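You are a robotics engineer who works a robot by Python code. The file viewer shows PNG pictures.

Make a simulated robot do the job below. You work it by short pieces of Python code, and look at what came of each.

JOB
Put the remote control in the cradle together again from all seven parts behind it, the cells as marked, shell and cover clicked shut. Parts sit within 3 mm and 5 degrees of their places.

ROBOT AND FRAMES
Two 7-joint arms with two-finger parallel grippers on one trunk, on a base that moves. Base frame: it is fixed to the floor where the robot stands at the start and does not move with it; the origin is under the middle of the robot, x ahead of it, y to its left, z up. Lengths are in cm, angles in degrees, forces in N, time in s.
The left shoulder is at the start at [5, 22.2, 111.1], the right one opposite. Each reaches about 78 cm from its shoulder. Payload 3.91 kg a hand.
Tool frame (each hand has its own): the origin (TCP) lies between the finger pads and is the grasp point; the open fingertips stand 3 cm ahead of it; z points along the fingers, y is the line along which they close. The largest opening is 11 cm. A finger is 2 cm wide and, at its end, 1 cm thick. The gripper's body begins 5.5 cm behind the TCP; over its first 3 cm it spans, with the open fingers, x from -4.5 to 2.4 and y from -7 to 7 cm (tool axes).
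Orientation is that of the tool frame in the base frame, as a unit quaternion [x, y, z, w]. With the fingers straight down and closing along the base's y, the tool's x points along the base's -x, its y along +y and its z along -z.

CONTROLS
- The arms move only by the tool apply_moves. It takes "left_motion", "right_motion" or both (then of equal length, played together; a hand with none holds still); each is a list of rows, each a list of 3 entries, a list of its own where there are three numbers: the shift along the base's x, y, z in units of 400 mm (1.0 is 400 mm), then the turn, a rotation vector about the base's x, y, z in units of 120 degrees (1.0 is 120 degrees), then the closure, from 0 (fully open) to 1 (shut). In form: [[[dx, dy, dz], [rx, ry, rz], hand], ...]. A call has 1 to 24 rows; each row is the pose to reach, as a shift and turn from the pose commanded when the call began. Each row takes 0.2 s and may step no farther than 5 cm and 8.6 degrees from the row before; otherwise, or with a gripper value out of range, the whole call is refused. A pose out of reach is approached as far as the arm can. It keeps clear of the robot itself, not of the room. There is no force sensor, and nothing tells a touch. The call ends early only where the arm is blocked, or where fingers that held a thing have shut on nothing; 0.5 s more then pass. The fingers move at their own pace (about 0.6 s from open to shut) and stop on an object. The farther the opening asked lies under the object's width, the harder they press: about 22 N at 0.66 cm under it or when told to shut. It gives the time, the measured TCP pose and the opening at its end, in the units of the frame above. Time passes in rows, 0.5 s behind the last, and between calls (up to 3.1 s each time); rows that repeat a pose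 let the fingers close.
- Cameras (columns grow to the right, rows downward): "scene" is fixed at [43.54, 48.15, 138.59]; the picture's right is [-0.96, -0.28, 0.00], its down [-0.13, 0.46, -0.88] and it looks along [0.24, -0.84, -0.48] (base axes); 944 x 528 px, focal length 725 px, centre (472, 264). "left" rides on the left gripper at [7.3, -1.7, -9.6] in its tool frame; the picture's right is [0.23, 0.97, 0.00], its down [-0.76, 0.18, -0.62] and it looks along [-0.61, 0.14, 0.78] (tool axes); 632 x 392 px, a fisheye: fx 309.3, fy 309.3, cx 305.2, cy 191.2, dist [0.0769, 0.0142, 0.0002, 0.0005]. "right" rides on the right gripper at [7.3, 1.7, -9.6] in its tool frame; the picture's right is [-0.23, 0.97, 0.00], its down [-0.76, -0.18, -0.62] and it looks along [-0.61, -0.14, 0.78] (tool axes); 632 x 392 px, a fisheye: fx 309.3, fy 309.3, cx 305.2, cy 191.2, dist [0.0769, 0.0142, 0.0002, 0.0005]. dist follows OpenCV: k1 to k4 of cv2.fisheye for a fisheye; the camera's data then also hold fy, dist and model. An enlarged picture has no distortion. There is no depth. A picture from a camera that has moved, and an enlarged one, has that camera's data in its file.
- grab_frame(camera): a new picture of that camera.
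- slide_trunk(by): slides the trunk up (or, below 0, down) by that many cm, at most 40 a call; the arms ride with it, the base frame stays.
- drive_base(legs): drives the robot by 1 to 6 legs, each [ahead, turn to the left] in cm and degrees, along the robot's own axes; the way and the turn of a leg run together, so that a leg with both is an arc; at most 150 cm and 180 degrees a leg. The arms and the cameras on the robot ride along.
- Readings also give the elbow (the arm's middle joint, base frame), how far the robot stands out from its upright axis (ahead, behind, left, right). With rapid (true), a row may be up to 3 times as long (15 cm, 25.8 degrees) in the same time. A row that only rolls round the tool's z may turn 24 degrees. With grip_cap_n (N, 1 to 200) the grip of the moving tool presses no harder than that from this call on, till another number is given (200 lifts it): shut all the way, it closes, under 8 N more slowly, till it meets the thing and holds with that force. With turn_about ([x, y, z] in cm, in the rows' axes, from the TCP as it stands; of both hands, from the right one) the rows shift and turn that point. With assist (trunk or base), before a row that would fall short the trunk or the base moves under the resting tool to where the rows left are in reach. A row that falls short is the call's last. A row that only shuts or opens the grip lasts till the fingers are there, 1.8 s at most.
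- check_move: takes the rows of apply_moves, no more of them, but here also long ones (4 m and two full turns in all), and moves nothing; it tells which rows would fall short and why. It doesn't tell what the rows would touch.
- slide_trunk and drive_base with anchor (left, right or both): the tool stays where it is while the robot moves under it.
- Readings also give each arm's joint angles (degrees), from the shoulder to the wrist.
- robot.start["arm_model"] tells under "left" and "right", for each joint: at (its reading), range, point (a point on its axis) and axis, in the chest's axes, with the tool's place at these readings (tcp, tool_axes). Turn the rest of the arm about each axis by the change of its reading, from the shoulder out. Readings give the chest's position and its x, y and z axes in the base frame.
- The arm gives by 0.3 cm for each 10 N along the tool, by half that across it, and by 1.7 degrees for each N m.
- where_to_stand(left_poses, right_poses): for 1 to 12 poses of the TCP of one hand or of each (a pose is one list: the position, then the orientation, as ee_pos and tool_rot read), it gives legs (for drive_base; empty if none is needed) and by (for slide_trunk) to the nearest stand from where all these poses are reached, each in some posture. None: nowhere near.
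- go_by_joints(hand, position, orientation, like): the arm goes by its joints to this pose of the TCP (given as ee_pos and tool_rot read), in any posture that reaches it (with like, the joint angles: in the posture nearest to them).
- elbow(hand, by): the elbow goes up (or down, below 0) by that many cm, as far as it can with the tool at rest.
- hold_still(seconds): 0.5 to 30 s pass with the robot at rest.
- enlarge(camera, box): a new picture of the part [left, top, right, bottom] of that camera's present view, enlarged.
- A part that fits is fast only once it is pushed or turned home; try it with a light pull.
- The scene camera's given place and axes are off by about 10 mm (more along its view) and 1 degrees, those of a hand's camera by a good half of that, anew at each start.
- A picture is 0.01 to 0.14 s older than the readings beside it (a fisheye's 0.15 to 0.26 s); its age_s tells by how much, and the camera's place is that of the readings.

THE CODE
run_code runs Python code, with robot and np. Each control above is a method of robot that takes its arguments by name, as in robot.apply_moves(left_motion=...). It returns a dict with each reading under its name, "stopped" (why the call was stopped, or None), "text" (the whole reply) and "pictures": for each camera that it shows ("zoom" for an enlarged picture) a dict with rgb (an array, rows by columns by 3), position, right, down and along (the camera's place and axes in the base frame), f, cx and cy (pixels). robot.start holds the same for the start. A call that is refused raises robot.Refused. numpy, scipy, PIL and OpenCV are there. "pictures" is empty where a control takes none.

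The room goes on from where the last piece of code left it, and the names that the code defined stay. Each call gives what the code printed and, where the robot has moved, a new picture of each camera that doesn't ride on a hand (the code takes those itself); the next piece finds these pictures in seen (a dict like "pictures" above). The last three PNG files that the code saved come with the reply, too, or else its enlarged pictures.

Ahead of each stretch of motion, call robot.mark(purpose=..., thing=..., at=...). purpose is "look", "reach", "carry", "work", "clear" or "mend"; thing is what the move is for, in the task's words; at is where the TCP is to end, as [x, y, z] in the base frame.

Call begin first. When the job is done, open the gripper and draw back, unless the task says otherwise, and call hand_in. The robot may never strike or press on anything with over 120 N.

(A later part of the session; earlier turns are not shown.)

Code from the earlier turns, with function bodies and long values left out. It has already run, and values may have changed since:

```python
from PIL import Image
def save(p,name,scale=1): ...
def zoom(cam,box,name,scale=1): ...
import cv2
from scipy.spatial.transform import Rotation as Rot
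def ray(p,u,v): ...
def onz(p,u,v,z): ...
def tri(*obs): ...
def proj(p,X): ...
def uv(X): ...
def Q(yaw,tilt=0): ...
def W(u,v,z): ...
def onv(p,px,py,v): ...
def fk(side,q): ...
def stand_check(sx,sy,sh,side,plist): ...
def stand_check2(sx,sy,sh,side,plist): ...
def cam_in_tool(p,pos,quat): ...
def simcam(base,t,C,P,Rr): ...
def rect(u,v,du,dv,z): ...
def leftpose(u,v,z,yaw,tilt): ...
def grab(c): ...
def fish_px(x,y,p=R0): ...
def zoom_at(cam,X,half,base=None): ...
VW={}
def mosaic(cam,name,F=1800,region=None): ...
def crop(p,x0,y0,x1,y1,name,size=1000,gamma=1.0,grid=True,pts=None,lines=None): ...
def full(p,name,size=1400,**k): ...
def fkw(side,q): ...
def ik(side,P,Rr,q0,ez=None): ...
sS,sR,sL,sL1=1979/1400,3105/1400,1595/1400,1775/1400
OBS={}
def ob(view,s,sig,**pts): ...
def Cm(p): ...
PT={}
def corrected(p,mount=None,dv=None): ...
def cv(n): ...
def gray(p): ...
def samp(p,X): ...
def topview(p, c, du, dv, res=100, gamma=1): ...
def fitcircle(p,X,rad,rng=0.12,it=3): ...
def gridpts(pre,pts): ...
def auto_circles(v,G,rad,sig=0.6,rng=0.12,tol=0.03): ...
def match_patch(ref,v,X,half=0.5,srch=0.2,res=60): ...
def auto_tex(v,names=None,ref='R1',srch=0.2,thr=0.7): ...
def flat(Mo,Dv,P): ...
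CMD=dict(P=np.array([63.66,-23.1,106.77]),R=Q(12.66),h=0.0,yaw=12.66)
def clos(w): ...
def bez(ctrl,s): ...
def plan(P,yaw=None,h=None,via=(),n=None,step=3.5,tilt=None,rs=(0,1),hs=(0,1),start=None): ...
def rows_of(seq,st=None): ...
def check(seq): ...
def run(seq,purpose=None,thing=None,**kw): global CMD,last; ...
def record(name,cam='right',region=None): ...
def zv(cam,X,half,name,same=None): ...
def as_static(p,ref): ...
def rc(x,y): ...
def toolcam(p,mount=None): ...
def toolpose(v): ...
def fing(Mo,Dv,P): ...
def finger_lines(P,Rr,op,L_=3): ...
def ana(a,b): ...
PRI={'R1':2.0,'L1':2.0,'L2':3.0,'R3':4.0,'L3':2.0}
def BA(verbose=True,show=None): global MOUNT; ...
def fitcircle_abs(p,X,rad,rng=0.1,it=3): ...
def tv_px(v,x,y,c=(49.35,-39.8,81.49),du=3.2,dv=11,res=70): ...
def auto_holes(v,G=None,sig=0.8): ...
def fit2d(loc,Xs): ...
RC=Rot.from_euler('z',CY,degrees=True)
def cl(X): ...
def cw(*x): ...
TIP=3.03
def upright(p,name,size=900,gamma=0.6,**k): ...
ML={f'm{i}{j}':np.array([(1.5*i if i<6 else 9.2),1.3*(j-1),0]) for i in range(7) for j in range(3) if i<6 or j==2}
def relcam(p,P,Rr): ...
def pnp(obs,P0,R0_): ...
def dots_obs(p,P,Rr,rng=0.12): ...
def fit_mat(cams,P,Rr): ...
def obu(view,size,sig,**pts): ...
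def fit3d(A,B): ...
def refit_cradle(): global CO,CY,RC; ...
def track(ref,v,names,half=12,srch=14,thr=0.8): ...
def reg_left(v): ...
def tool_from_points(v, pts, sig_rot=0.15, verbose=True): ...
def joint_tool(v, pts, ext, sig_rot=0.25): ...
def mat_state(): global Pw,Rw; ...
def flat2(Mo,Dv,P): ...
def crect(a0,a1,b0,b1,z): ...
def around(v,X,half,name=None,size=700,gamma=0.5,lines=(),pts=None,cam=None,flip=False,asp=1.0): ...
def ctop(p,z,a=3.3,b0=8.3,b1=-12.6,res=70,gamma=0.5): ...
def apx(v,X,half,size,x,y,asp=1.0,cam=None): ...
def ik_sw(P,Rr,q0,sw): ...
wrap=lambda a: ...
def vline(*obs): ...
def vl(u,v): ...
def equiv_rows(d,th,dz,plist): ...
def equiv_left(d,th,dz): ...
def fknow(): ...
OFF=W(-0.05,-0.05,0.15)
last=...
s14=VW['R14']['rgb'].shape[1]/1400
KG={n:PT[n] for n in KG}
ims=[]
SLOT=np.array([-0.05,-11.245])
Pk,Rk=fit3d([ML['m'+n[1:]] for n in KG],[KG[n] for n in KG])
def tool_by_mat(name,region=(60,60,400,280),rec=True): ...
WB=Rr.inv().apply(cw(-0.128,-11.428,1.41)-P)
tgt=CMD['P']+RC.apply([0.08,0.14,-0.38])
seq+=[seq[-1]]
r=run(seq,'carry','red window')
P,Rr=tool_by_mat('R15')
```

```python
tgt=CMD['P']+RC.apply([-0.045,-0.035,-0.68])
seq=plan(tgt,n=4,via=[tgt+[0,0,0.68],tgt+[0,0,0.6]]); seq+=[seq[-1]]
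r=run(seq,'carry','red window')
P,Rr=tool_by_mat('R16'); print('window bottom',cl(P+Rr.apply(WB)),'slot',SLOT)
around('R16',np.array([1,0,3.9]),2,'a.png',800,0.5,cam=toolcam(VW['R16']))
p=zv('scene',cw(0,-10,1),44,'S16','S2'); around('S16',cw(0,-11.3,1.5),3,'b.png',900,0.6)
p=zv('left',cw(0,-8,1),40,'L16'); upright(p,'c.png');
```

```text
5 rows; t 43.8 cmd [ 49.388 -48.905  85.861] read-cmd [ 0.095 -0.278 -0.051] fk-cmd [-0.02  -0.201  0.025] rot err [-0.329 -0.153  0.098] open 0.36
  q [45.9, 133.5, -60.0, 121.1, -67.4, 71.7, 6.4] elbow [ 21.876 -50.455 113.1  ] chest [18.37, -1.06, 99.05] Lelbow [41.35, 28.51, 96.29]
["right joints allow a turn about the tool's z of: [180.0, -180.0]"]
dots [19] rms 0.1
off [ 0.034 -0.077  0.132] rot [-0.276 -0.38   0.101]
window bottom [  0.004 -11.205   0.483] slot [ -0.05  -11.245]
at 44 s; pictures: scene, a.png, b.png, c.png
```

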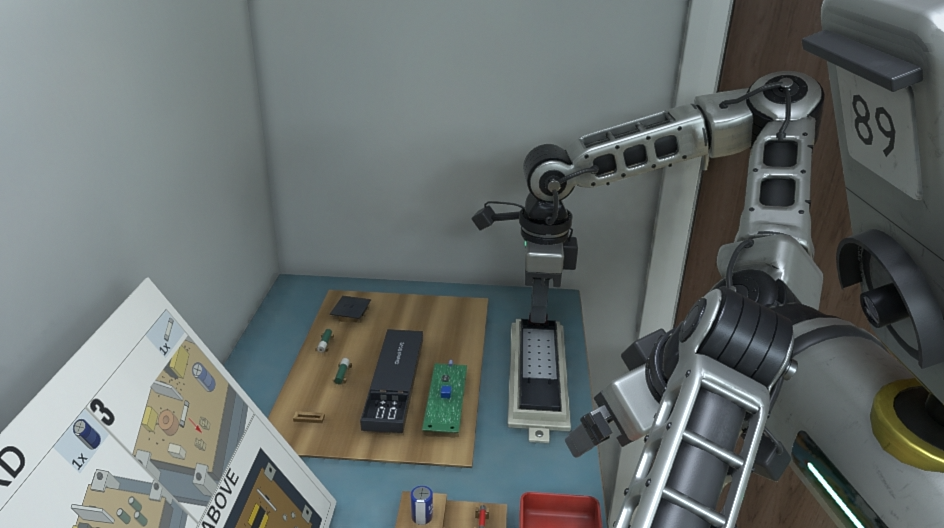

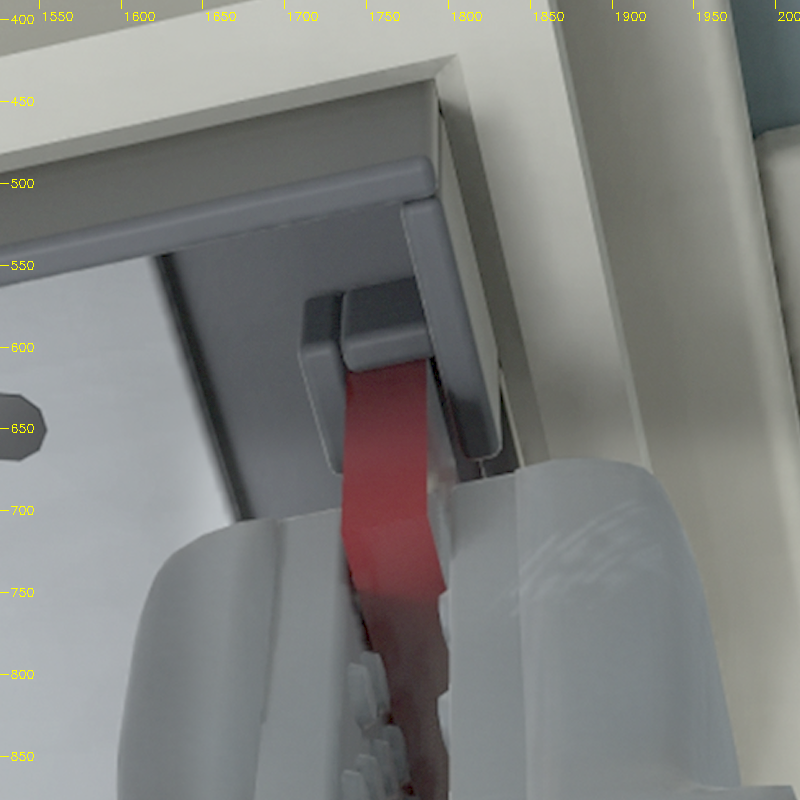

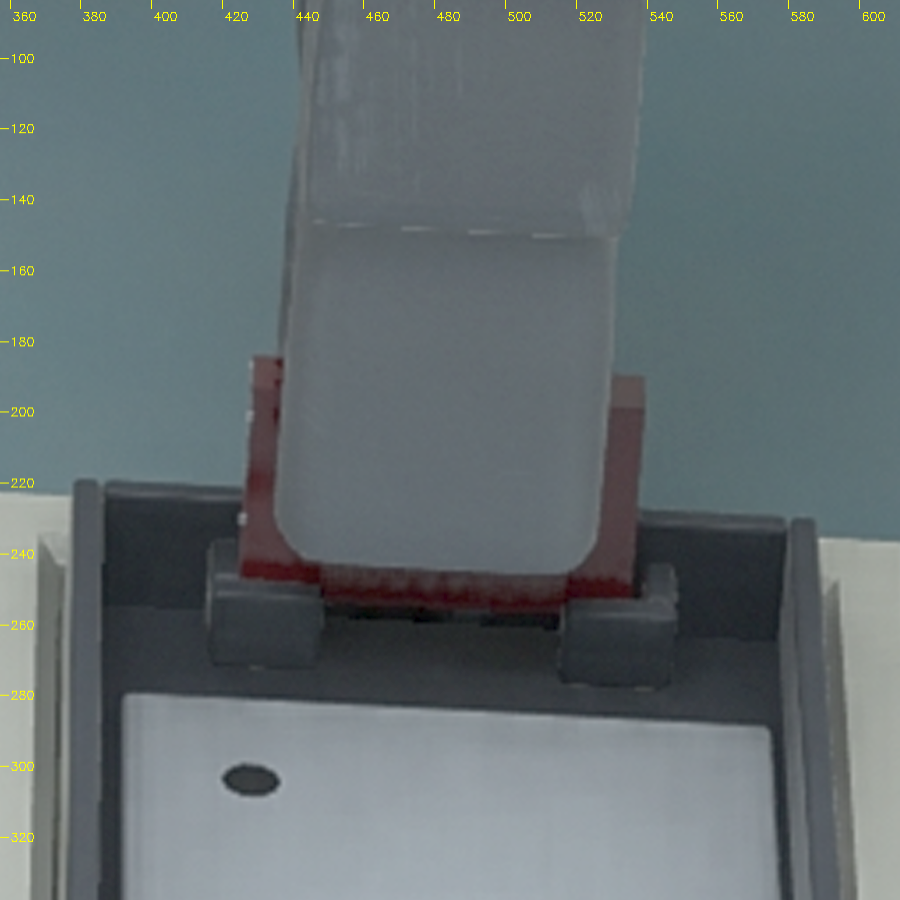

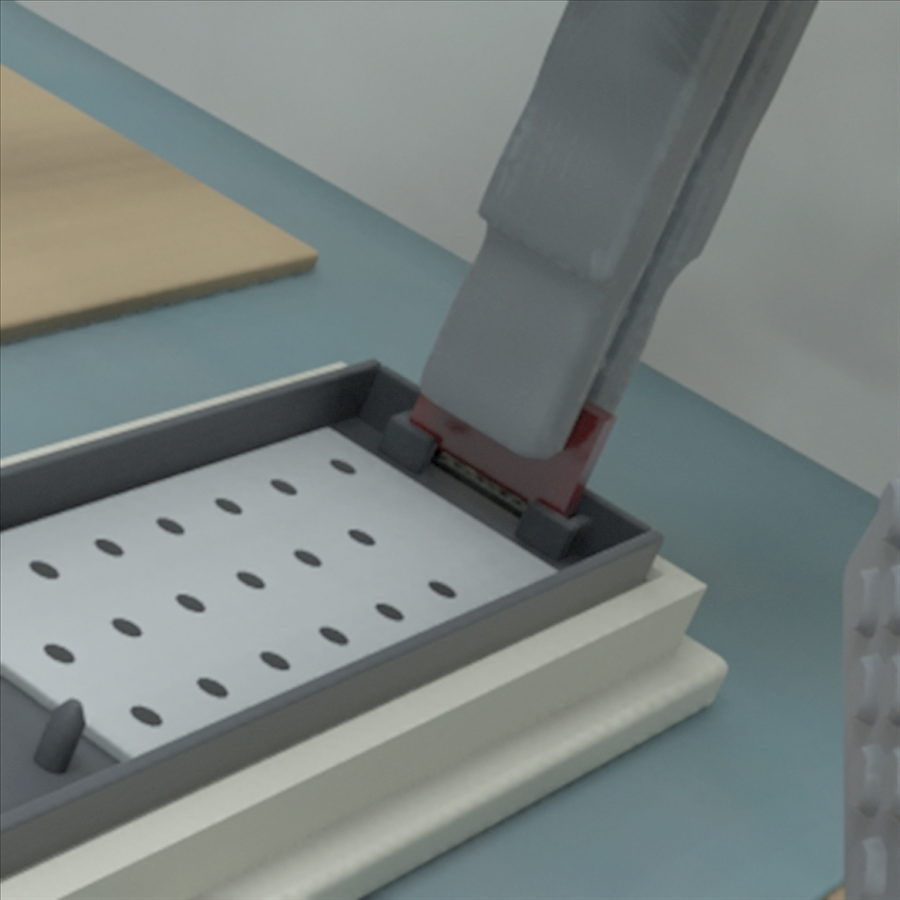

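```python
tgt=CMD['P']+RC.apply([-0.05,-0.04,-0.36])
seq=plan(tgt,n=2); seq+=[seq[-1],dict(seq[-1],h=clos(1.4))]
r=run(seq,'carry','red window')
P,Rr=tool_by_mat('R17'); print('window bottom if held',cl(P+Rr.apply(WB)))
def box_lines(c,h,f=cw):
    c=np.array(c);return [np.array([f(c+np.array([sx*h[0],sy*h[1],sz*h[2]])) for sx,sy in[(1,1),(-1,1),(-1,-1),(1,-1)]]) for sz in(1,-1)]
wl=box_lines([-0.02,-11.245,0.8],[1.3,0.2,0.8])
around('R17',np.array([1,0,3.9]),2,'a.png',800,0.5,cam=toolcam(VW['R17']),lines=[Rr.inv().apply(l-P) for l in wl])
p=zv('scene',cw(0,-10,1),44,'S17','S2'); around('S17',cw(0,-11.3,1.5),3,'b.png',900,0.6,lines=wl);
```

```text
4 rows; t 44.9 cmd [ 49.338 -48.945  85.501] read-cmd [-0.093 -0.063  0.069] fk-cmd [ 0.038 -0.152 -0.017] rot err [-0.342 -0.039  0.212] open 1.36
  q [45.8, 133.2, -60.6, 121.2, -67.8, 71.1, 6.6] elbow [ 21.911 -50.483 112.88 ] chest [18.37, -1.06, 99.05] Lelbow [41.35, 28.51, 96.29]
["right joints allow a turn about the tool's z of: [180.0, -180.0]"]
dots [19] rms 0.1
off [ 0.068 -0.116  0.026] rot [-0.304 -0.29  -0.018]
window bottom if held [ -0.018 -11.285   0.017]
at 45 s; pictures: scene, a.png, b.png
```

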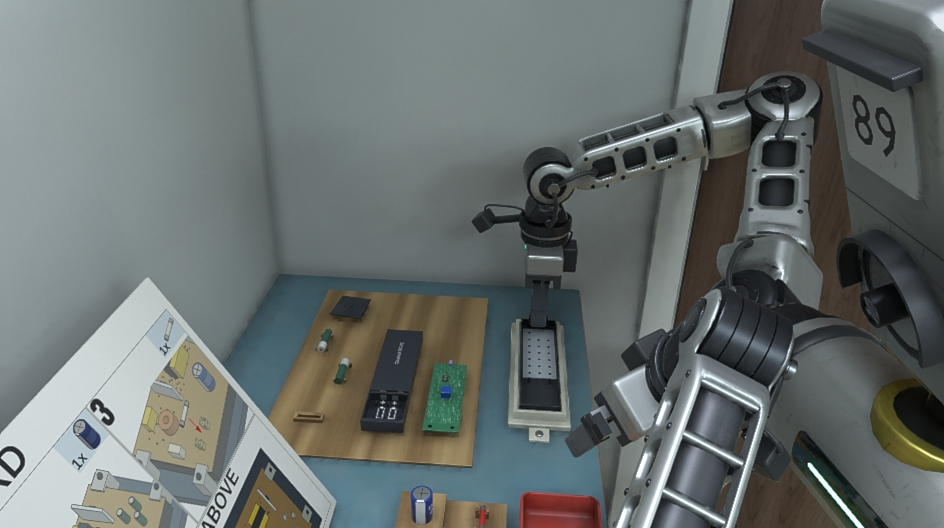

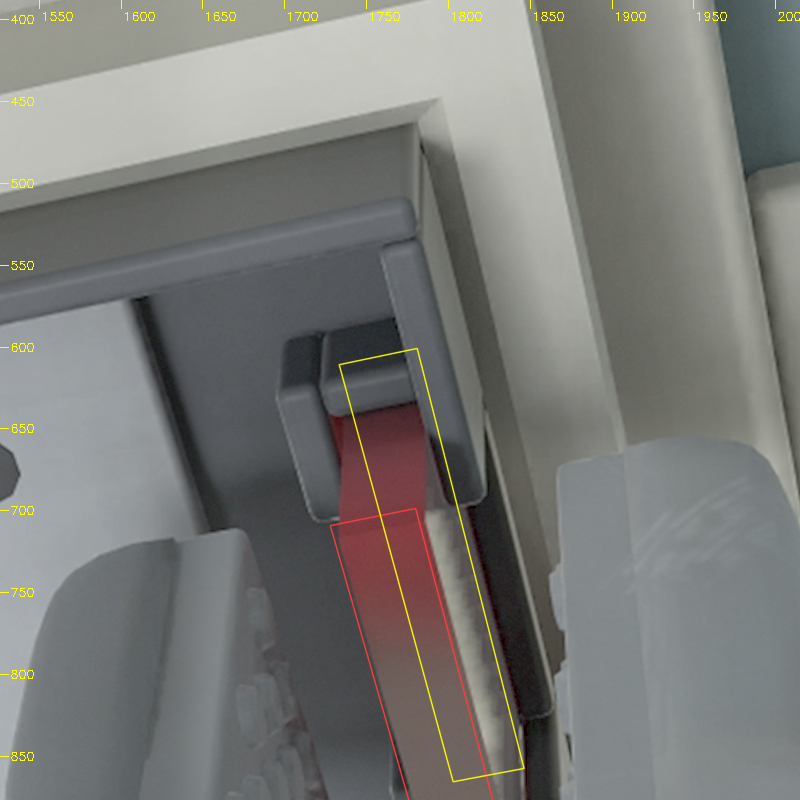

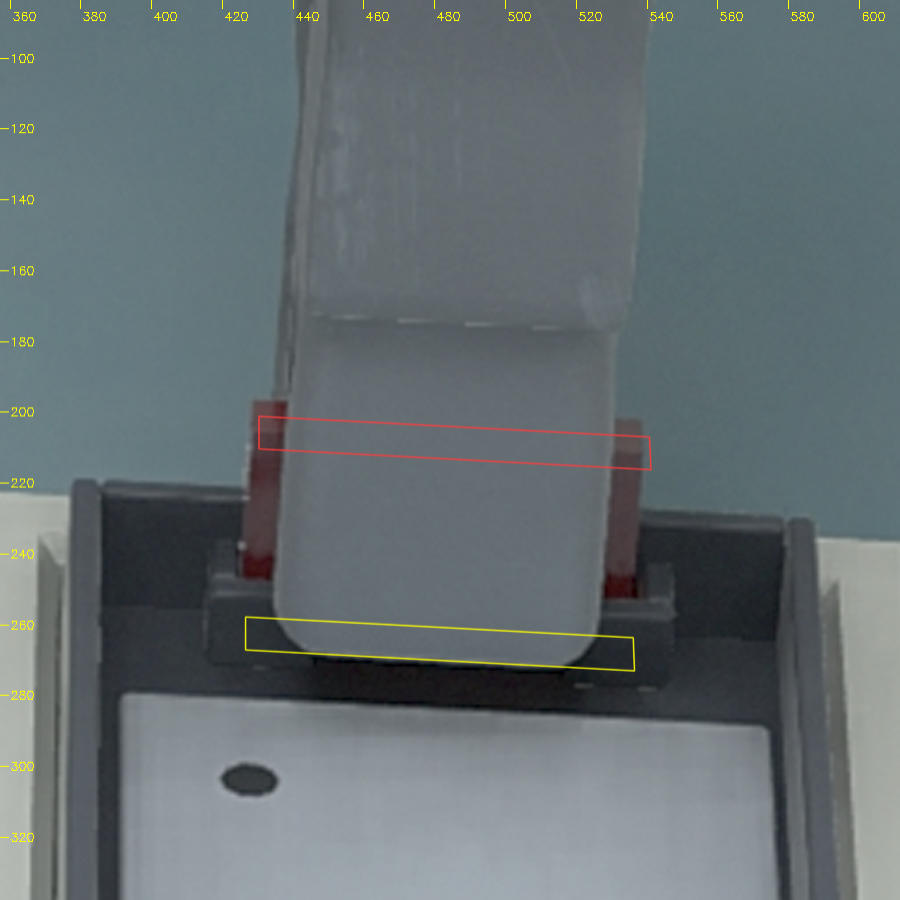

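```python
Xc=W(60.8,-32.6,82.2)
ims=[around(v,Xc,1.5,size=500,gamma=0.7) for v in['S2','R1','L2']]; Image.fromarray(np.hstack(ims)).save('c.png')
for n in['pc_a','pc_b','pc_c','pc_d','ph0','ph1','pt00']: print(n,uv(PT[n]))
Xc0,e=tri((cv('S2'),749*sS,464*sS),(cv('R1'),786*sR,333*sR)); print(uv(Xc0),e)
OFF=W(-0.07,-0.12,0.08)
tgt=Xc0+[0,0,TIP+1.3]-OFF
seq=[dict(CMD,P=CMD['P']+[0,0,0.7])]
seq+=plan(tgt,yaw=-77.3,h=clos(2.6),via=[CMD['P']+[0,0,6],tgt+[0,0,4]],step=3,rs=(0.12,0.95),hs=(0.3,0.6),start=seq[-1])
r=run(seq,'reach','circuit board')
if r:
    last=robot.hold_still(seconds=0.5)
    m=record('R18',region=(170,0,520,280)); full(m,'a.png',1400,gamma=0.7)
    p=zv('left',cw(0,-8,1),40,'L18'); upright(p,'b.png'); zv('scene',cw(0,-6,1),44,'S18','S2')
```

```text
pc_a [ 58.621 -38.819  81.469]
pc_b [ 62.857 -38.774  81.532]
pc_c [ 62.731 -25.973  81.487]
pc_d [ 58.504 -25.993  81.469]
ph0 [ 59.31  -26.649  81.531]
ph1 [ 61.921 -26.628  81.538]
pt00 [ 59.55  -38.078  81.533]
[ 60.641 -32.426  82.445] [0.005 0.005]
16 rows; t 48.6 cmd [ 60.711 -32.306  86.695] read-cmd [-0.009 -0.217  0.125] fk-cmd [-0.016 -0.169  0.077] rot err [0.072 0.09  0.213] open 2.66
  q [-9.4, 106.5, 13.1, 117.6, -74.0, 85.3, -45.0] elbow [ 39.2   -51.714 107.71 ] chest [18.36, -1.05, 99.05] Lelbow [41.35, 28.51, 96.29]
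["right joints allow a turn about the tool's z of: [240.0, -130.0]"]
at 49 s; pictures: scene, c.png, a.png, b.png
```

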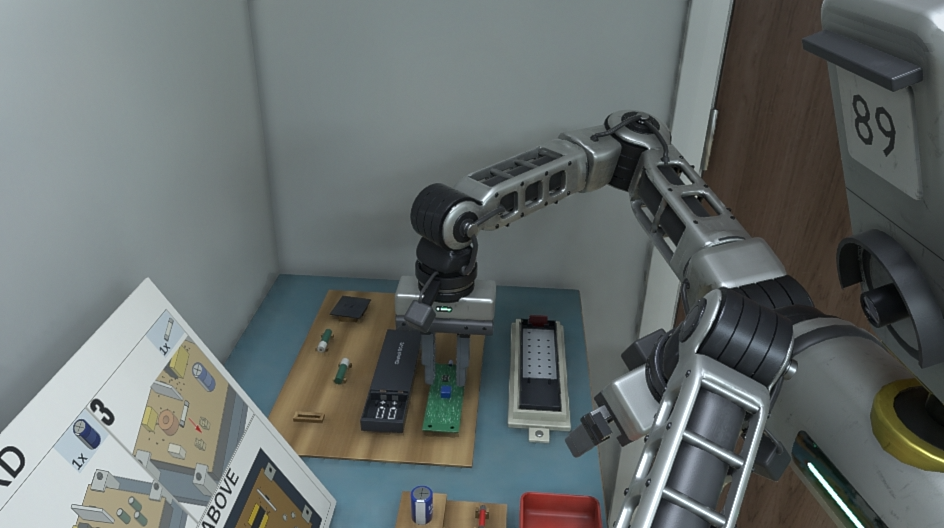

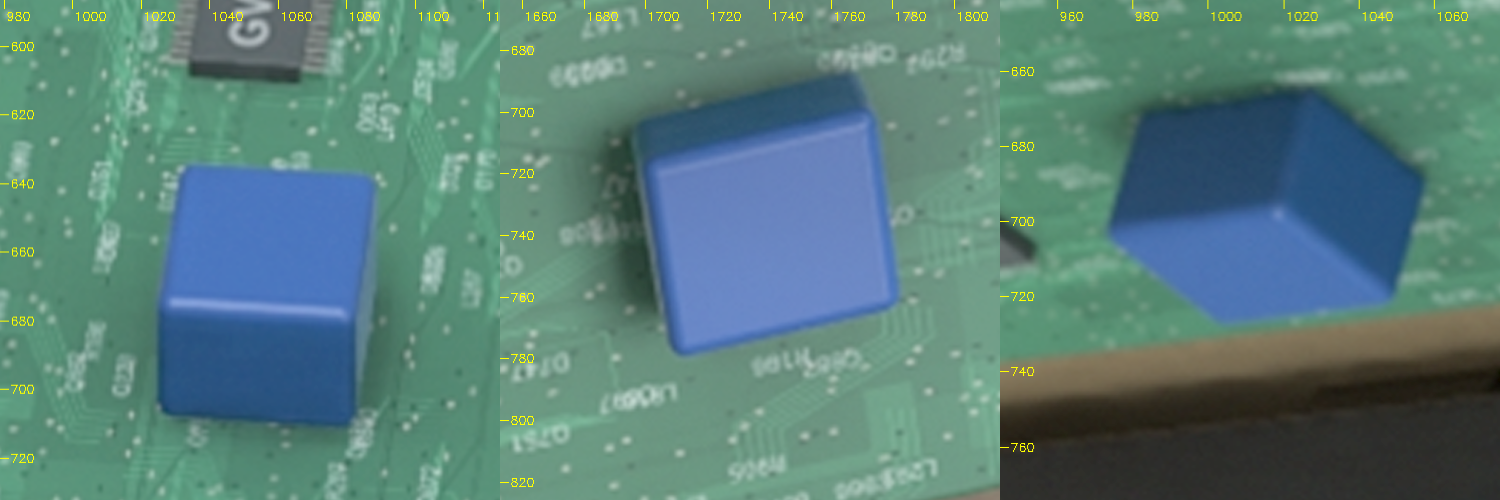

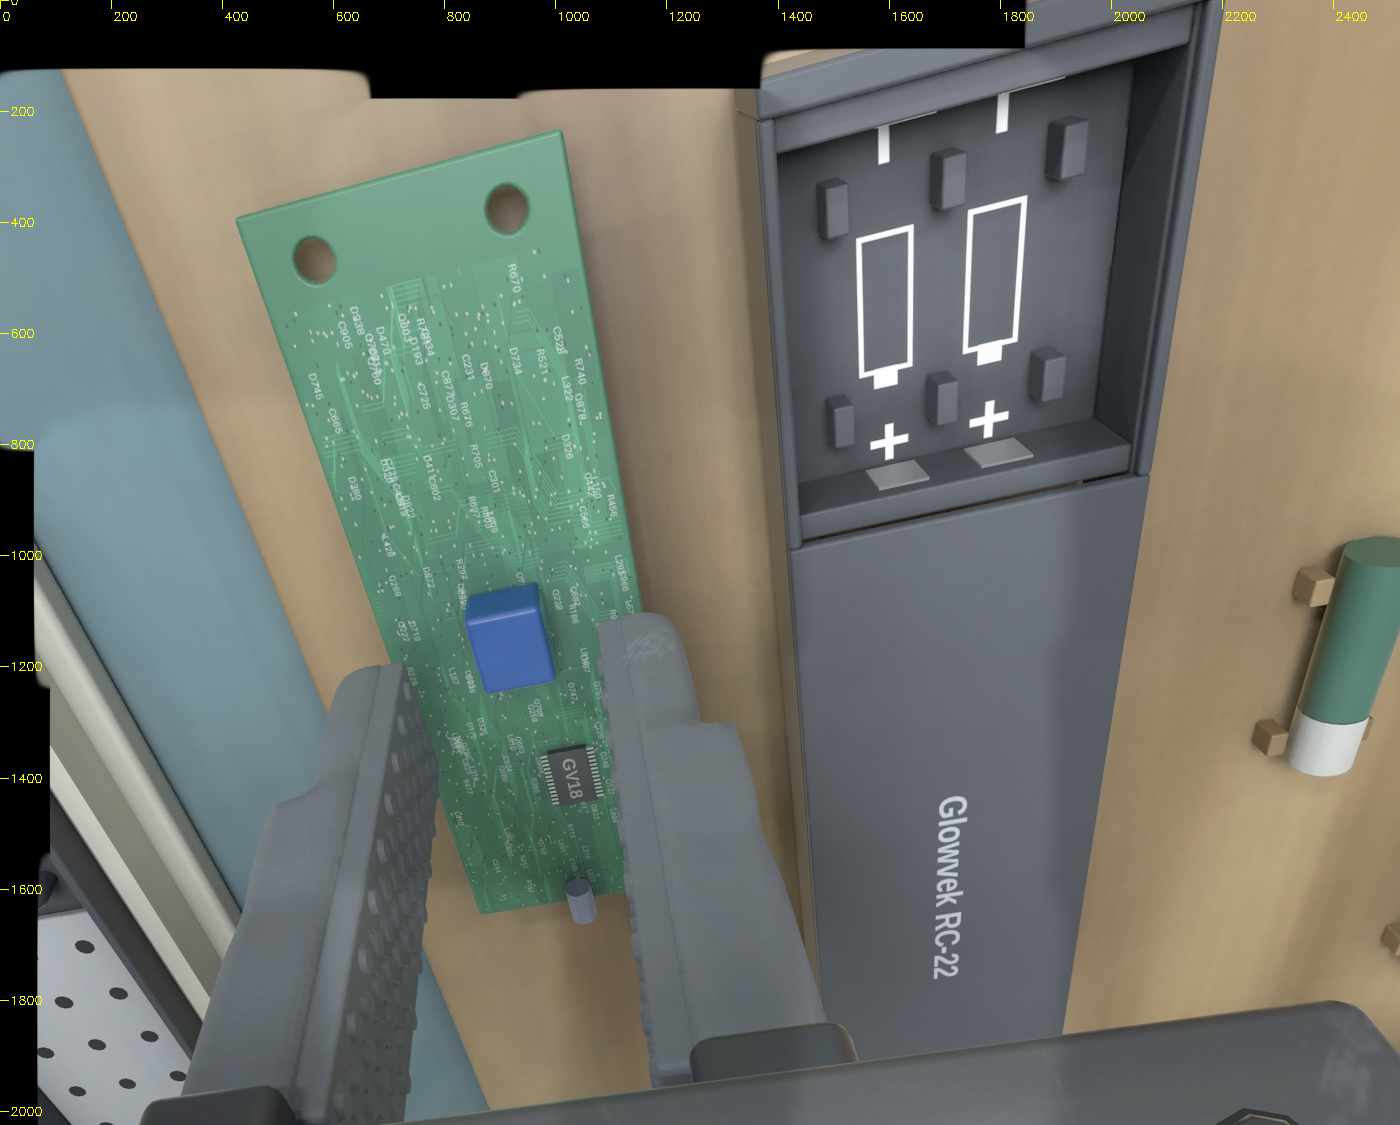

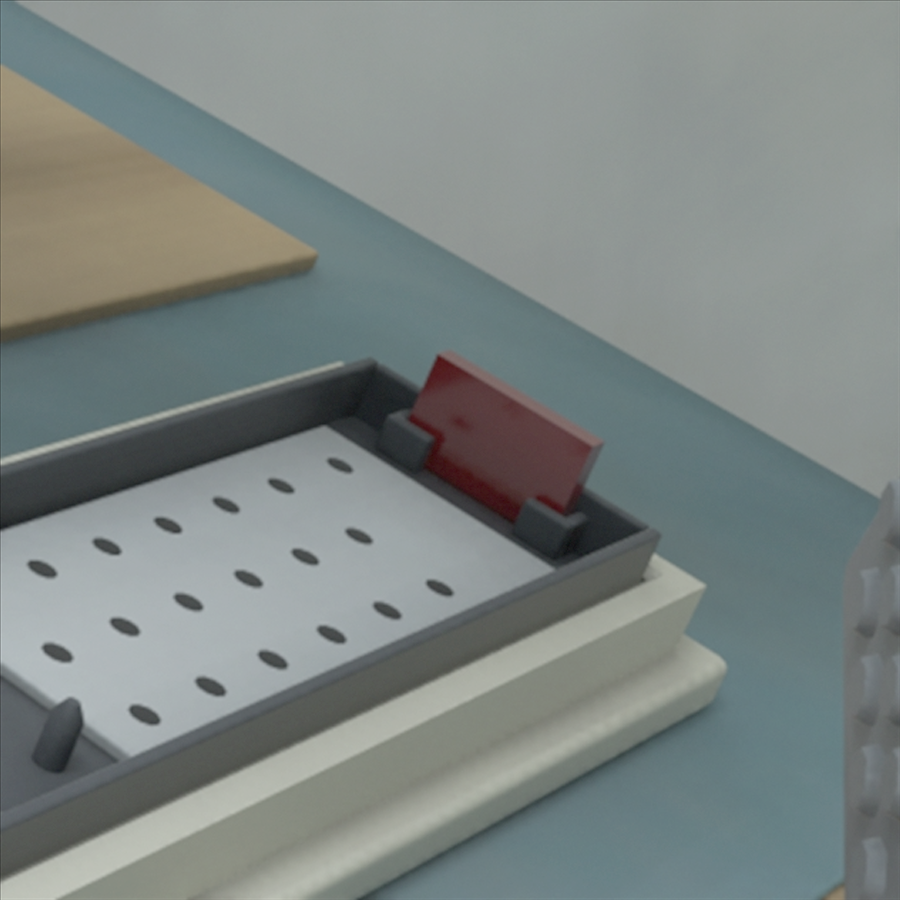

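```python
s18=VW['R18']['rgb'].shape[1]/1400
ob('R18',s18,2,ph0=(315,260),ph1=(507,209),pl0=(889.5,441.5),pl1=(989,419))
BA(False); auto_tex('R18',thr=0.6)
for v in['R18','R1','S2','L2']:
    gray(VW[v])
    for n in['ph0','ph1']:
        X=PT[n].copy(); X[2]=PT['pt00'][2]; r_=fitcircle_abs(cv(v),X,0.29,0.08); print(v,n,uv(r_[0]),np.round(r_[1:],3))
BA(show=['R18']); refit_cradle()
Xc0,e=tri((cv('S2'),)+apx('S2',Xc,1.5,500,269,240),(cv('R1'),)+apx('R1',Xc,1.5,500,774-500,232)); print(uv(Xc0),e)
P,Rr=toolpose('R18'); print('off',uv(P-CMD['P']),'cube',Rr.inv().apply(Xc0-P),'holes',Rr.inv().apply(PT['ph0']-P),Rr.inv().apply(PT['ph1']-P))
tc=toolcam(VW['R18']); zb=Rr.inv().apply(PT['ph0']-P)[2]
for c in[(236,219),(562,129),(481,914)]: print(Rr.inv().apply(onz(cv('R18'),c[0]*s18,c[1]*s18,PT['pt00'][2]-0.03)-P))
gray(VW['S18']); KG={n:PT[n] for n in KG}; Pk0,Rk0=fit3d([ML['m'+n[1:]] for n in KG],[KG[n] for n in KG])
d=np.array([cl(fitcircle(cv('S18'),X,0.19)[0])-cl(fitcircle(cv('S10'),X,0.19)[0]) for X in KG.values()]); print('mat shift',d[:3].mean(0),d[-4:].mean(0),'pins',cl(PT['pinA2']),cl(PT['pinB2']))
around('S18',cw(0,-11.3,1.0),3,'b.png',900,0.6,lines=box_lines([0,-11.27,0.8],[1.3,0.2,0.8]));
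```

```text
R18 [('pt00', 0.64), ('pt01', 0.97), ('pt02', 0.98), ('pt03', 0.98), ('pt12', 0.96), ('pt13', 0.86), ('tx0', 0.99), ('tx1', 0.99), ('pl0', 0.97), ('pl1', 0.96)]
R18 ph0 [ 59.323 -26.661  81.515] [0.292 0.005]
R18 ph1 [ 61.919 -26.63   81.515] [0.294 0.004]
R1 ph0 [ 59.31  -26.68   81.515] [0.287 0.004]
R1 ph1 [ 61.911 -26.651  81.515] [0.282 0.004]
S2 ph0 [ 59.321 -26.677  81.515] [0.264 0.004]
S2 ph1 [ 61.921 -26.662  81.515] [0.266 0.005]
L2 ph0 [ 59.297 -26.674  81.515] [0.258 0.004]
L2 ph1 [ 61.899 -26.649  81.515] [0.262 0.007]
R18 12 med px 0.10 max 0.6 ph0 dv [-0.001  0.036  0.057  0.025 -0.012  0.001]
scene [-0.12  -0.087 -0.262 -0.185 -0.213 -1.328] sd [0.144 0.115 0.119 0.075 0.094 0.08 ]
left [-0.069  0.386 -0.032 -0.415 -0.306 -0.121] sd [0.073 0.074 0.071 0.068 0.084 0.07 ]
right [-0.035 -0.521 -0.087  0.46   0.021 -0.306] sd [0.019 0.016 0.026 0.054 0.065 0.064]
cradle 12.97013423900828 [ 49.239 -37.78   81.514] 0.013712270563090545
[ 60.665 -32.457  82.398] [0.005 0.005]
off [ 0.027 -0.165  0.068] cube [ 0.007 -0.076  4.365] holes [ 5.792 -1.375  5.281] [5.804 1.219 5.262]
[ 6.462 -2.2    5.286]
[6.481 2.066 5.29 ]
[-6.391 -2.149  5.264]
mat shift [0.027 0.022 0.   ] [0.048 0.036 0.   ] pins [1.242 1.814 0.861] [-1.361  1.811  0.819]
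at 49 s; pictures: b.png
```

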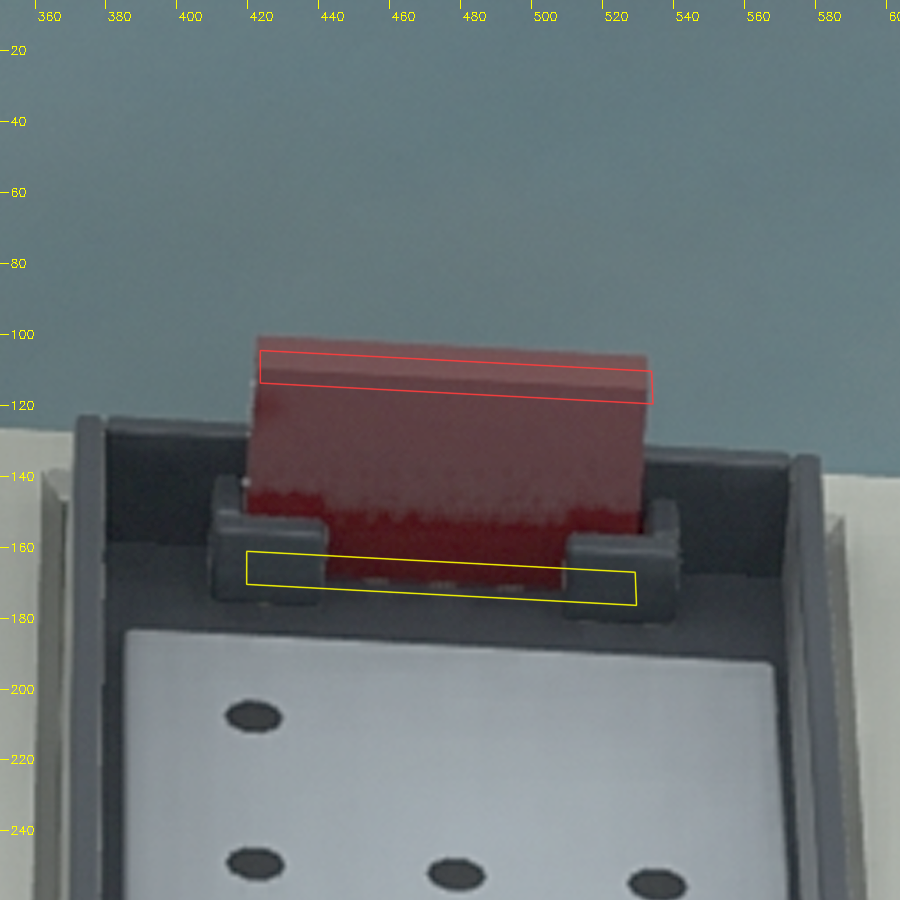

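```python
tgt=CMD['P']+CMD['R'].apply([-0.03,-0.076,2.07])
seq=plan(tgt,h=clos(2.0),via=[tgt+[0,0,1.5]],n=3); seq+=[seq[-1],dict(seq[-1],h=clos(0.6))]
r=run(seq,'reach','circuit board',grip_cap_n=7.5)
m=record('R19',region=(200,0,410,280)); full(m,'a.png',1000,gamma=0.7);
```

```text
5 rows; t 51.2 cmd [ 60.635 -32.337  84.625] read-cmd [-0.103 -0.262  0.105] fk-cmd [-0.132 -0.347 -0.012] rot err [0.161 0.018 0.052] open 1.16
  q [-10.3, 104.6, 10.9, 118.7, -77.1, 83.4, -44.4] elbow [ 39.014 -52.001 106.32 ] chest [18.37, -1.06, 99.05] Lelbow [41.35, 28.51, 96.29]
["right joints allow a turn about the tool's z of: [240.0, -120.0]"]
at 51 s; pictures: scene, a.png
```

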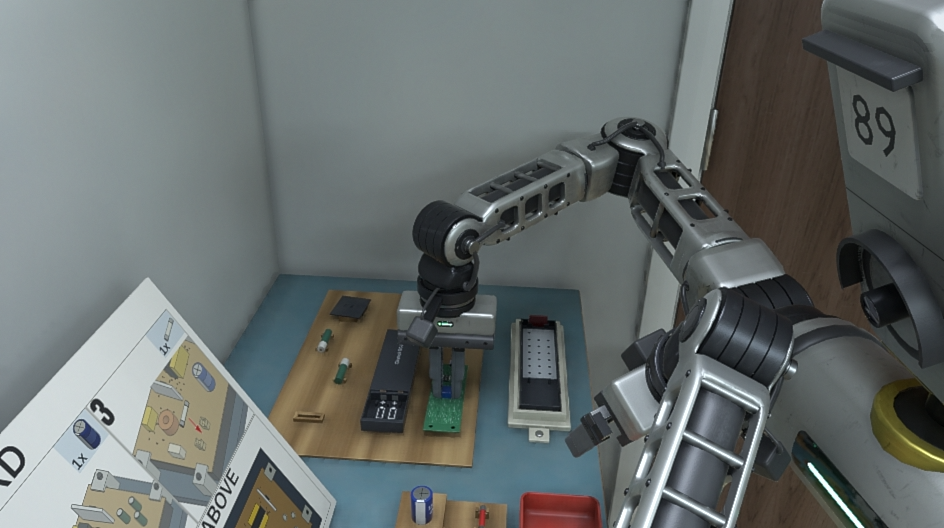

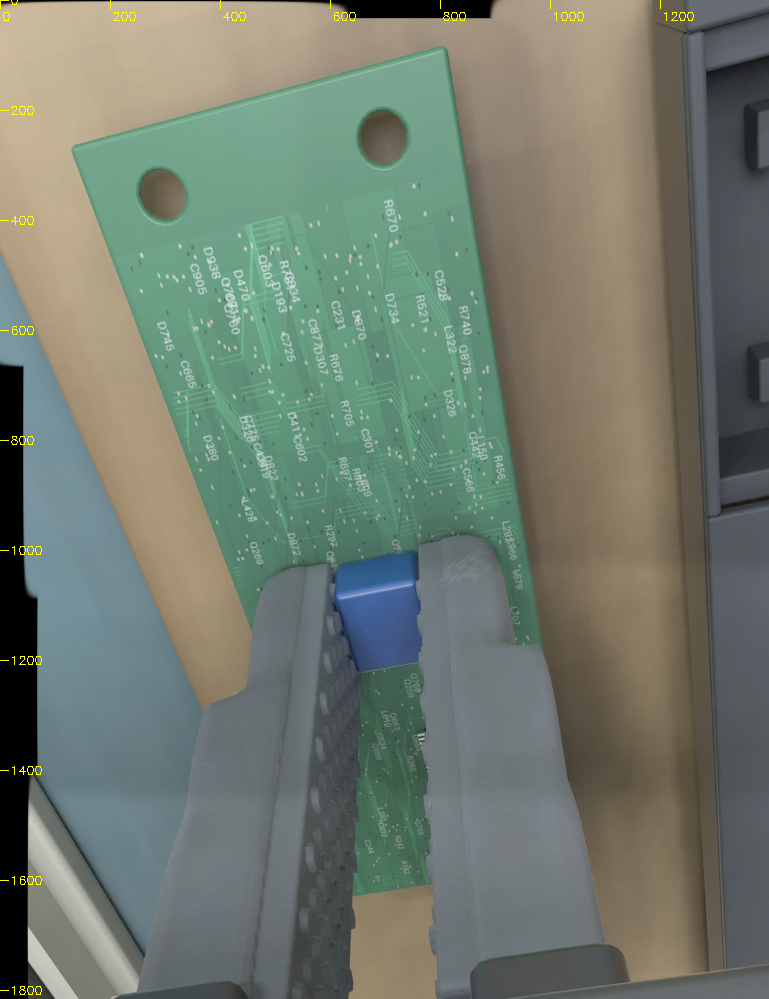

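```python
def patch(p,X,half,res=60):
    g=np.arange(-half,half+1e-6,1/res); G=np.stack(np.broadcast_arrays(X[0]+g[None,:],X[1]+g[:,None],X[2]),-1); return samp(p,G).astype(np.float32)
def tex_obs(refcam,pts,p,P,Rr,half=0.35,srch=0.35,thr=0.85,res=60):
    q=relcam(p,P,Rr); Xl=[];px=[]
    for X in pts:
        a=patch(refcam,X,half);b=patch(q,X,half+srch)
        if min(a.min(),b.min())<1: continue
        c=cv2.matchTemplate(cv2.GaussianBlur(b,(0,0),1.2),cv2.GaussianBlur(a,(0,0),1.2),cv2.TM_CCOEFF_NORMED); i,j=np.unravel_index(c.argmax(),c.shape)
        if c[i,j]<thr or min(i,j)==0 or i==c.shape[0]-1 or j==c.shape[1]-1: continue
        di=0.5*(c[i-1,j]-c[i+1,j])/(c[i-1,j]-2*c[i,j]+c[i+1,j]); dj=0.5*(c[i,j-1]-c[i,j+1])/(c[i,j-1]-2*c[i,j]+c[i,j+1])
        Xl.append(np.array(X,float)); px.append(proj(q,np.array(X)+[(j+dj)/res-srch,(i+di)/res-srch,0])[0])
    return p,Xl,px
def fit_tex(refcam,pts,cams,P,Rr,**k):
    for _ in range(2):
        o=[a for a in [tex_obs(refcam,pts,p,P,Rr,**k) for p in cams] if len(a[1])]; P,Rr,e=pnp(o,P,Rr)
    print('patches',[len(a[1]) for a in o],'rms',round(e,2)); return P,Rr
zp=PT['pt00'][2]; hh=[fitcircle_abs(cv('R18'),np.r_[PT[n][:2],zp],0.29,0.08)[0] for n in['ph0','ph1']]
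PP0=(hh[0]+hh[1])/2; RP0=Rot.from_euler('z',13.0,degrees=True); print(np.degrees(np.arctan2(*(hh[1]-hh[0])[1::-1])))
pcbref=relcam(cv('R18'),PP0,RP0); PCBP=[(a,b,0) for a in(-1.5,-0.5,0.5,1.5) for b in(-1.3,-2.1,-2.9,-3.7,-4.5)]+[(-0.6,b,0) for b in(-8.2,-9,-10,-11)]
gray(VW['R19']); RT=Q(-77).inv()*RP0
Pp,Rp=fit_tex(pcbref,PCBP,[toolcam(VW['R19'])],np.array([5.95,0,3.15]),RT); print(Pp,(Rp*RT.inv()).as_rotvec(degrees=True),Pp+Rp.apply([0,-5.8,0]))
PINS=np.array([-0.035,1.82])
def tool_for(Pobj_t,Robj_t,Pw_,Rw_):
    Rr=Rw_*Robj_t.inv(); yaw=(Rr*Q(-77).inv()).as_rotvec(degrees=True)[2]-77; return Pw_-Q(yaw).apply(Pobj_t),yaw
Pt_,yw=tool_for(Pp,Rp,cw(PINS[0],PINS[1]+0.15,2.1),RC); OFF=W(-0.08,-0.2,0.05); print(cl(Pt_),yw)
tgt=Pt_-OFF
seq=[dict(CMD,P=CMD['P']+[0,0,0.4])]
seq+=plan(tgt,yaw=yw-0.1,via=[CMD['P']+[0,0,5],tgt+W(0,1.5,2.5)],step=2.6,start=seq[-1])
r=run(seq,'carry','circuit board')
if r:
    last=robot.hold_still(seconds=0.5); print(last['stands out'])
    m=record('R20',region=(170,0,450,280)); full(m,'a.png',1200,gamma=0.6)
    p=zv('left',cw(0,-3,1),55,'L20'); upright(p,'b.png'); zv('scene',cw(0,-4,1),60,'S20','S2')
```

```text
13.057925255220738
patches [22] rms 0.18
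[ 5.964 -0.016  3.145] [-0.052  0.006 -0.038] [ 0.164 -0.012  3.146]
[-0.023 -3.994  5.245] -77.0676406967658
9 rows; t 53.8 cmd [ 49.336 -41.574  86.709] read-cmd [ 0.091 -0.041 -0.049] fk-cmd [ 0.1   -0.19   0.069] rot err [ 0.09  -0.071 -0.08 ] open 1.16
  q [-59.9, 64.3, 85.0, 131.7, -84.4, 114.9, -57.2] elbow [ 26.467 -54.392  93.32 ] chest [18.37, -1.14, 99.02] Lelbow [41.21, 28.3, 96.26]
["right joints allow a turn about the tool's z of: [230.0, -110.0]"]
[40.7, 29.3, 29.3, 55.6]
at 54 s; pictures: scene, a.png, b.png
```

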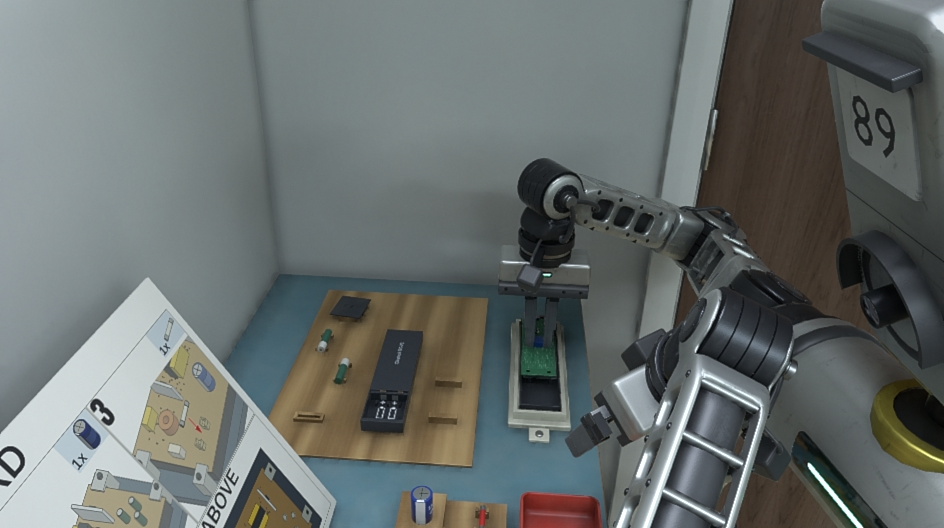

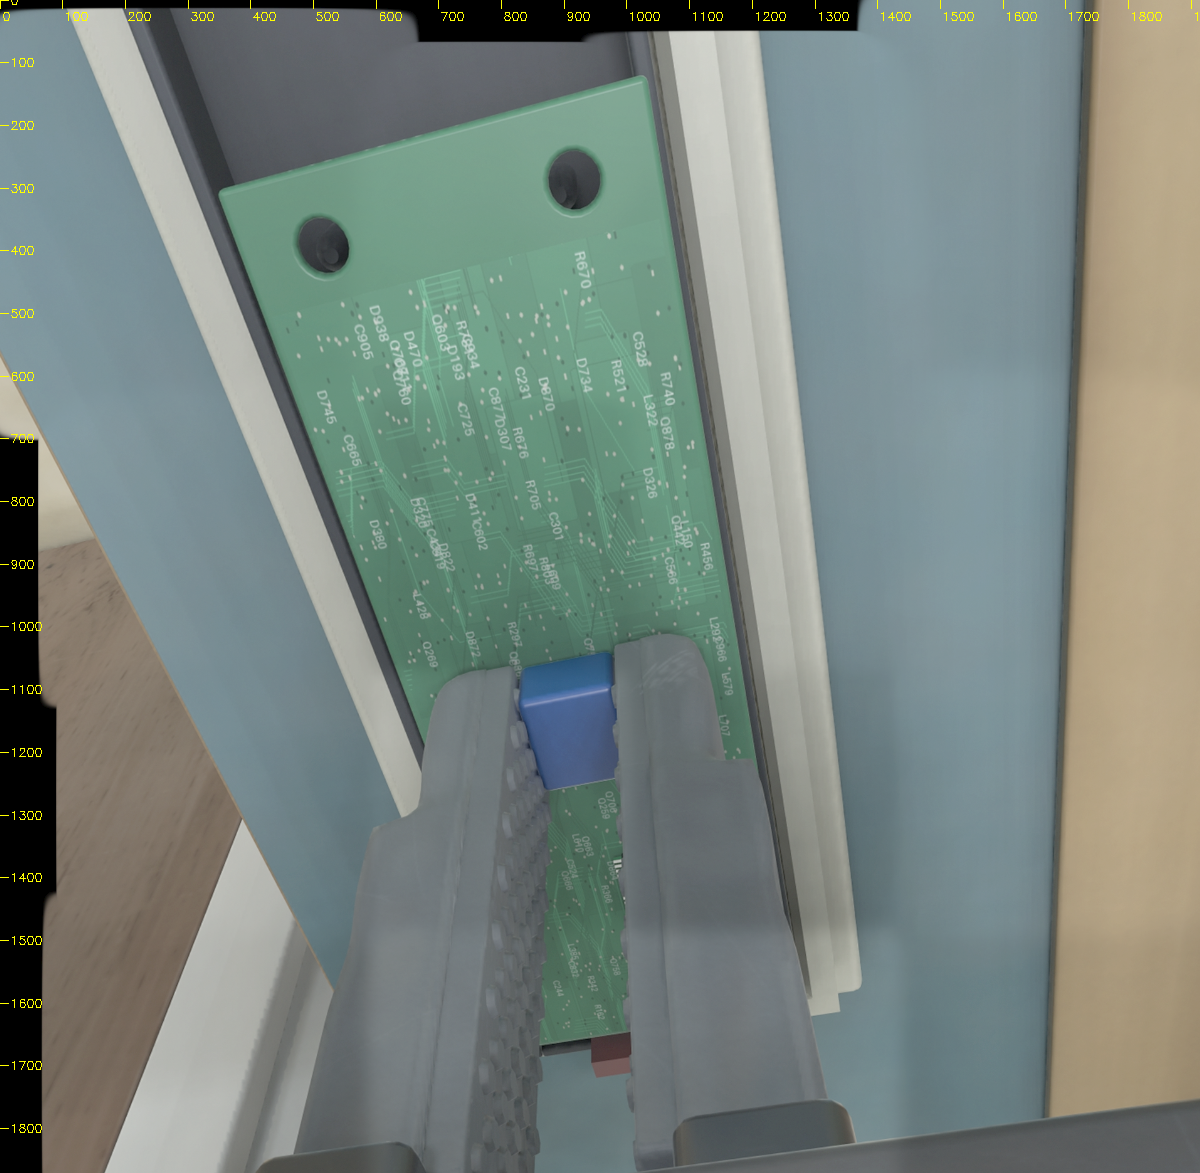

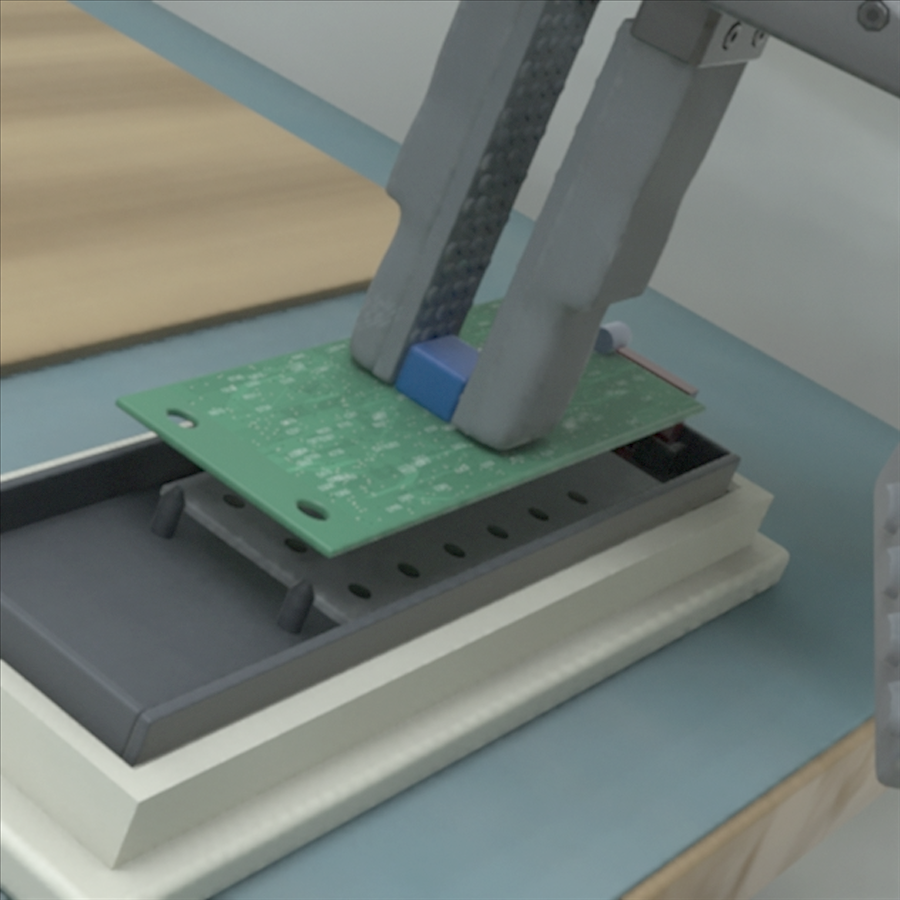

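```python
for v in['R20','S20']: gray(VW[v])
tc=toolcam(VW['R20']); Pp,Rp=fit_tex(pcbref,PCBP,[tc],Pp,Rp); print(Pp,(Rp*RT.inv()).as_rotvec(degrees=True))
sref=relcam(cv('S2'),PP0,RP0)
P=fknow();Rr=CMD['R']
o=tex_obs(sref,PCBP,cv('S20'),P+Rr.apply(Pp),Rr*Rp,thr=0.8); print(len(o[1]))
ims=[around('R20',Pp+Rp.apply([a,0,0]),0.6,size=600,gamma=0.4,cam=tc) for a in(-1.3,1.3)]; Image.fromarray(np.hstack(ims)).save('a.png')
s20=VW['R20']['rgb'].shape[1]/1200
P,Rr=joint_tool('R20',[(cw(PINS[0]-1.3,PINS[1],0.84),np.array([331,256])*s20),(cw(PINS[0]+1.3,PINS[1],0.84),np.array([559,194])*s20)],[(o[0],Pp+Rp.apply(np.array(o[1])),o[2])],0.15)
print([cl(P+Rr.apply(Pp+Rp.apply([0,b,0]))) for b in(0,-12.15)])
```

```text
patches [22] rms 0.13
[ 5.963 -0.019  3.167] [ 0.134 -0.081 -0.062]
20
tool-cmd [ 0.138 -0.076  0.027] rot [ 0.051  0.004 -0.046] max res 1.32
[array([0.197, 2.095, 2.06 ]), array([  0.171, -10.055,   2.066])]
at 54 s; pictures: a.png
```

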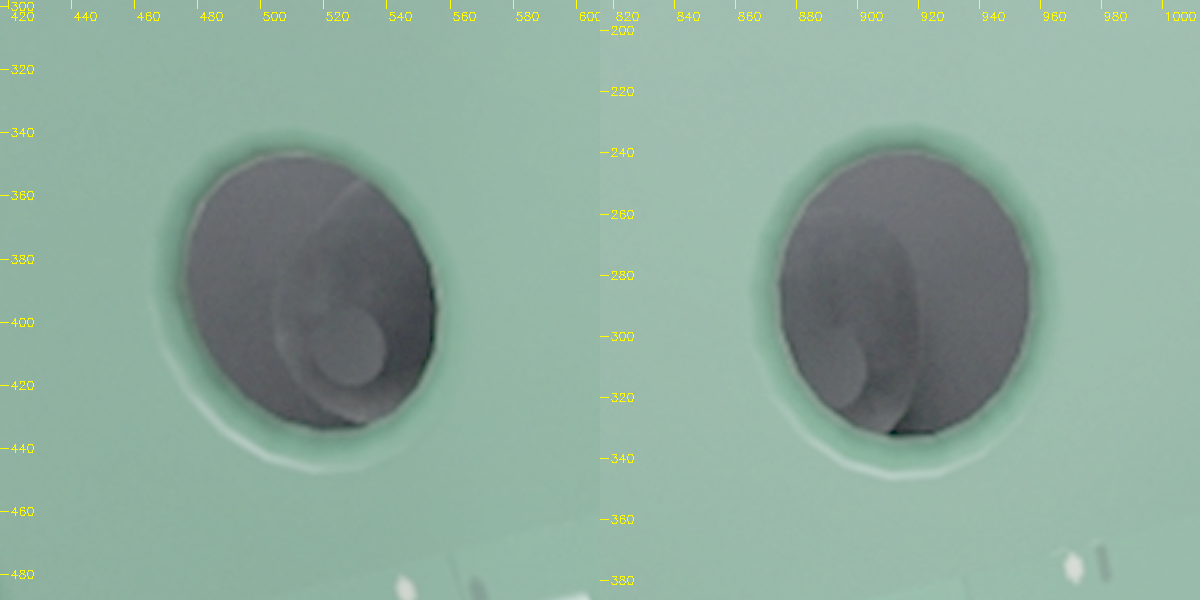

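```python
def pcb_state(n):
    global Pp,Rp
    m=record('R'+n,region=(170,0,450,280)); gray(m); gray(zv('scene',cw(0,-4,1),60,'S'+n,'S2')); tc=toolcam(m)
    Pp,Rp=fit_tex(pcbref,PCBP,[tc],Pp,Rp); print('in hand',Pp,(Rp*RT.inv()).as_rotvec(degrees=True))
    P=fknow()+W(0.04,0.1,0);Rr=CMD['R']; o=tex_obs(sref,PCBP,cv('S'+n),P+Rr.apply(Pp),Rr*Rp,thr=0.8); pts=[]
    for a in(-1.3,1.3):
        X=cw(PINS[0]+a,PINS[1],0.84); Xt=Rr.inv().apply(X-P); best=None
        for dx in np.arange(-0.16,0.17,0.04):
            for dy in np.arange(-0.16,0.17,0.04):
                r_=fitcircle_abs(tc,Xt+[dx,dy,0],0.088,0.045,2)
                if r_ and abs(r_[1]-0.088)<0.012:
                    r_=fitcircle_abs(tc,r_[0],0.088,0.045,1)
                    if best is None or r_[2]<best[2]: best=r_
        pts.append((X,proj(tc,best[0])[0])); print('pin',np.round(best[1:],3))
    P,Rr=joint_tool('R'+n,pts,[(o[0],Pp+Rp.apply(np.array(o[1])),o[2])],0.15)
    print([cl(P+Rr.apply(Pp+Rp.apply([0,b,0]))) for b in(0,-12.15)],PINS)
    ims=[around('R'+n,Pp+Rp.apply([a,0,0]),0.6,size=450,gamma=0.4,cam=tc,pts=[Rr.inv().apply(p_[0]-P) for p_ in pts]) for a in(-1.3,1.3)]; Image.fromarray(np.hstack(ims)).save('a.png')
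    p=zv('left',cw(0,-3,1),55,'L'+n); upright(p,'b.png'); return P,Rr
tgt=CMD['P']+RC.apply([-0.2,-0.24,-0.9])
seq=plan(tgt,n=3,via=[tgt+[0,0,0.6]]); seq+=[seq[-1]]
r=run(seq,'carry','circuit board')
if r: P,Rr=pcb_state('21')
```

```text
4 rows; t 55.4 cmd [ 49.138 -41.816  85.809] read-cmd [-0.047 -0.257 -0.079] fk-cmd [-0.016 -0.258 -0.023] rot err [ 0.    0.   -0.08] open 1.16
  q [-60.3, 62.6, 83.6, 132.3, -86.2, 113.9, -58.6] elbow [ 25.892 -54.03   93.19 ] chest [18.37, -1.14, 99.01] Lelbow [41.21, 28.3, 96.26]
["right joints allow a turn about the tool's z of: [230.0, -110.0]"]
patches [22] rms 0.12
in hand [ 5.963 -0.018  3.166] [ 0.126 -0.08  -0.064]
pin [0.095 0.006]
pin [0.082 0.   ]
tool-cmd [ 0.033 -0.165 -0.09 ] rot [ 0.081 -0.006  0.136] max res 2.36
[array([-0.126,  1.768,  1.048]), array([ -0.113, -10.382,   1.047])] [-0.035  1.82 ]
at 55 s; pictures: scene, a.png, b.png
```

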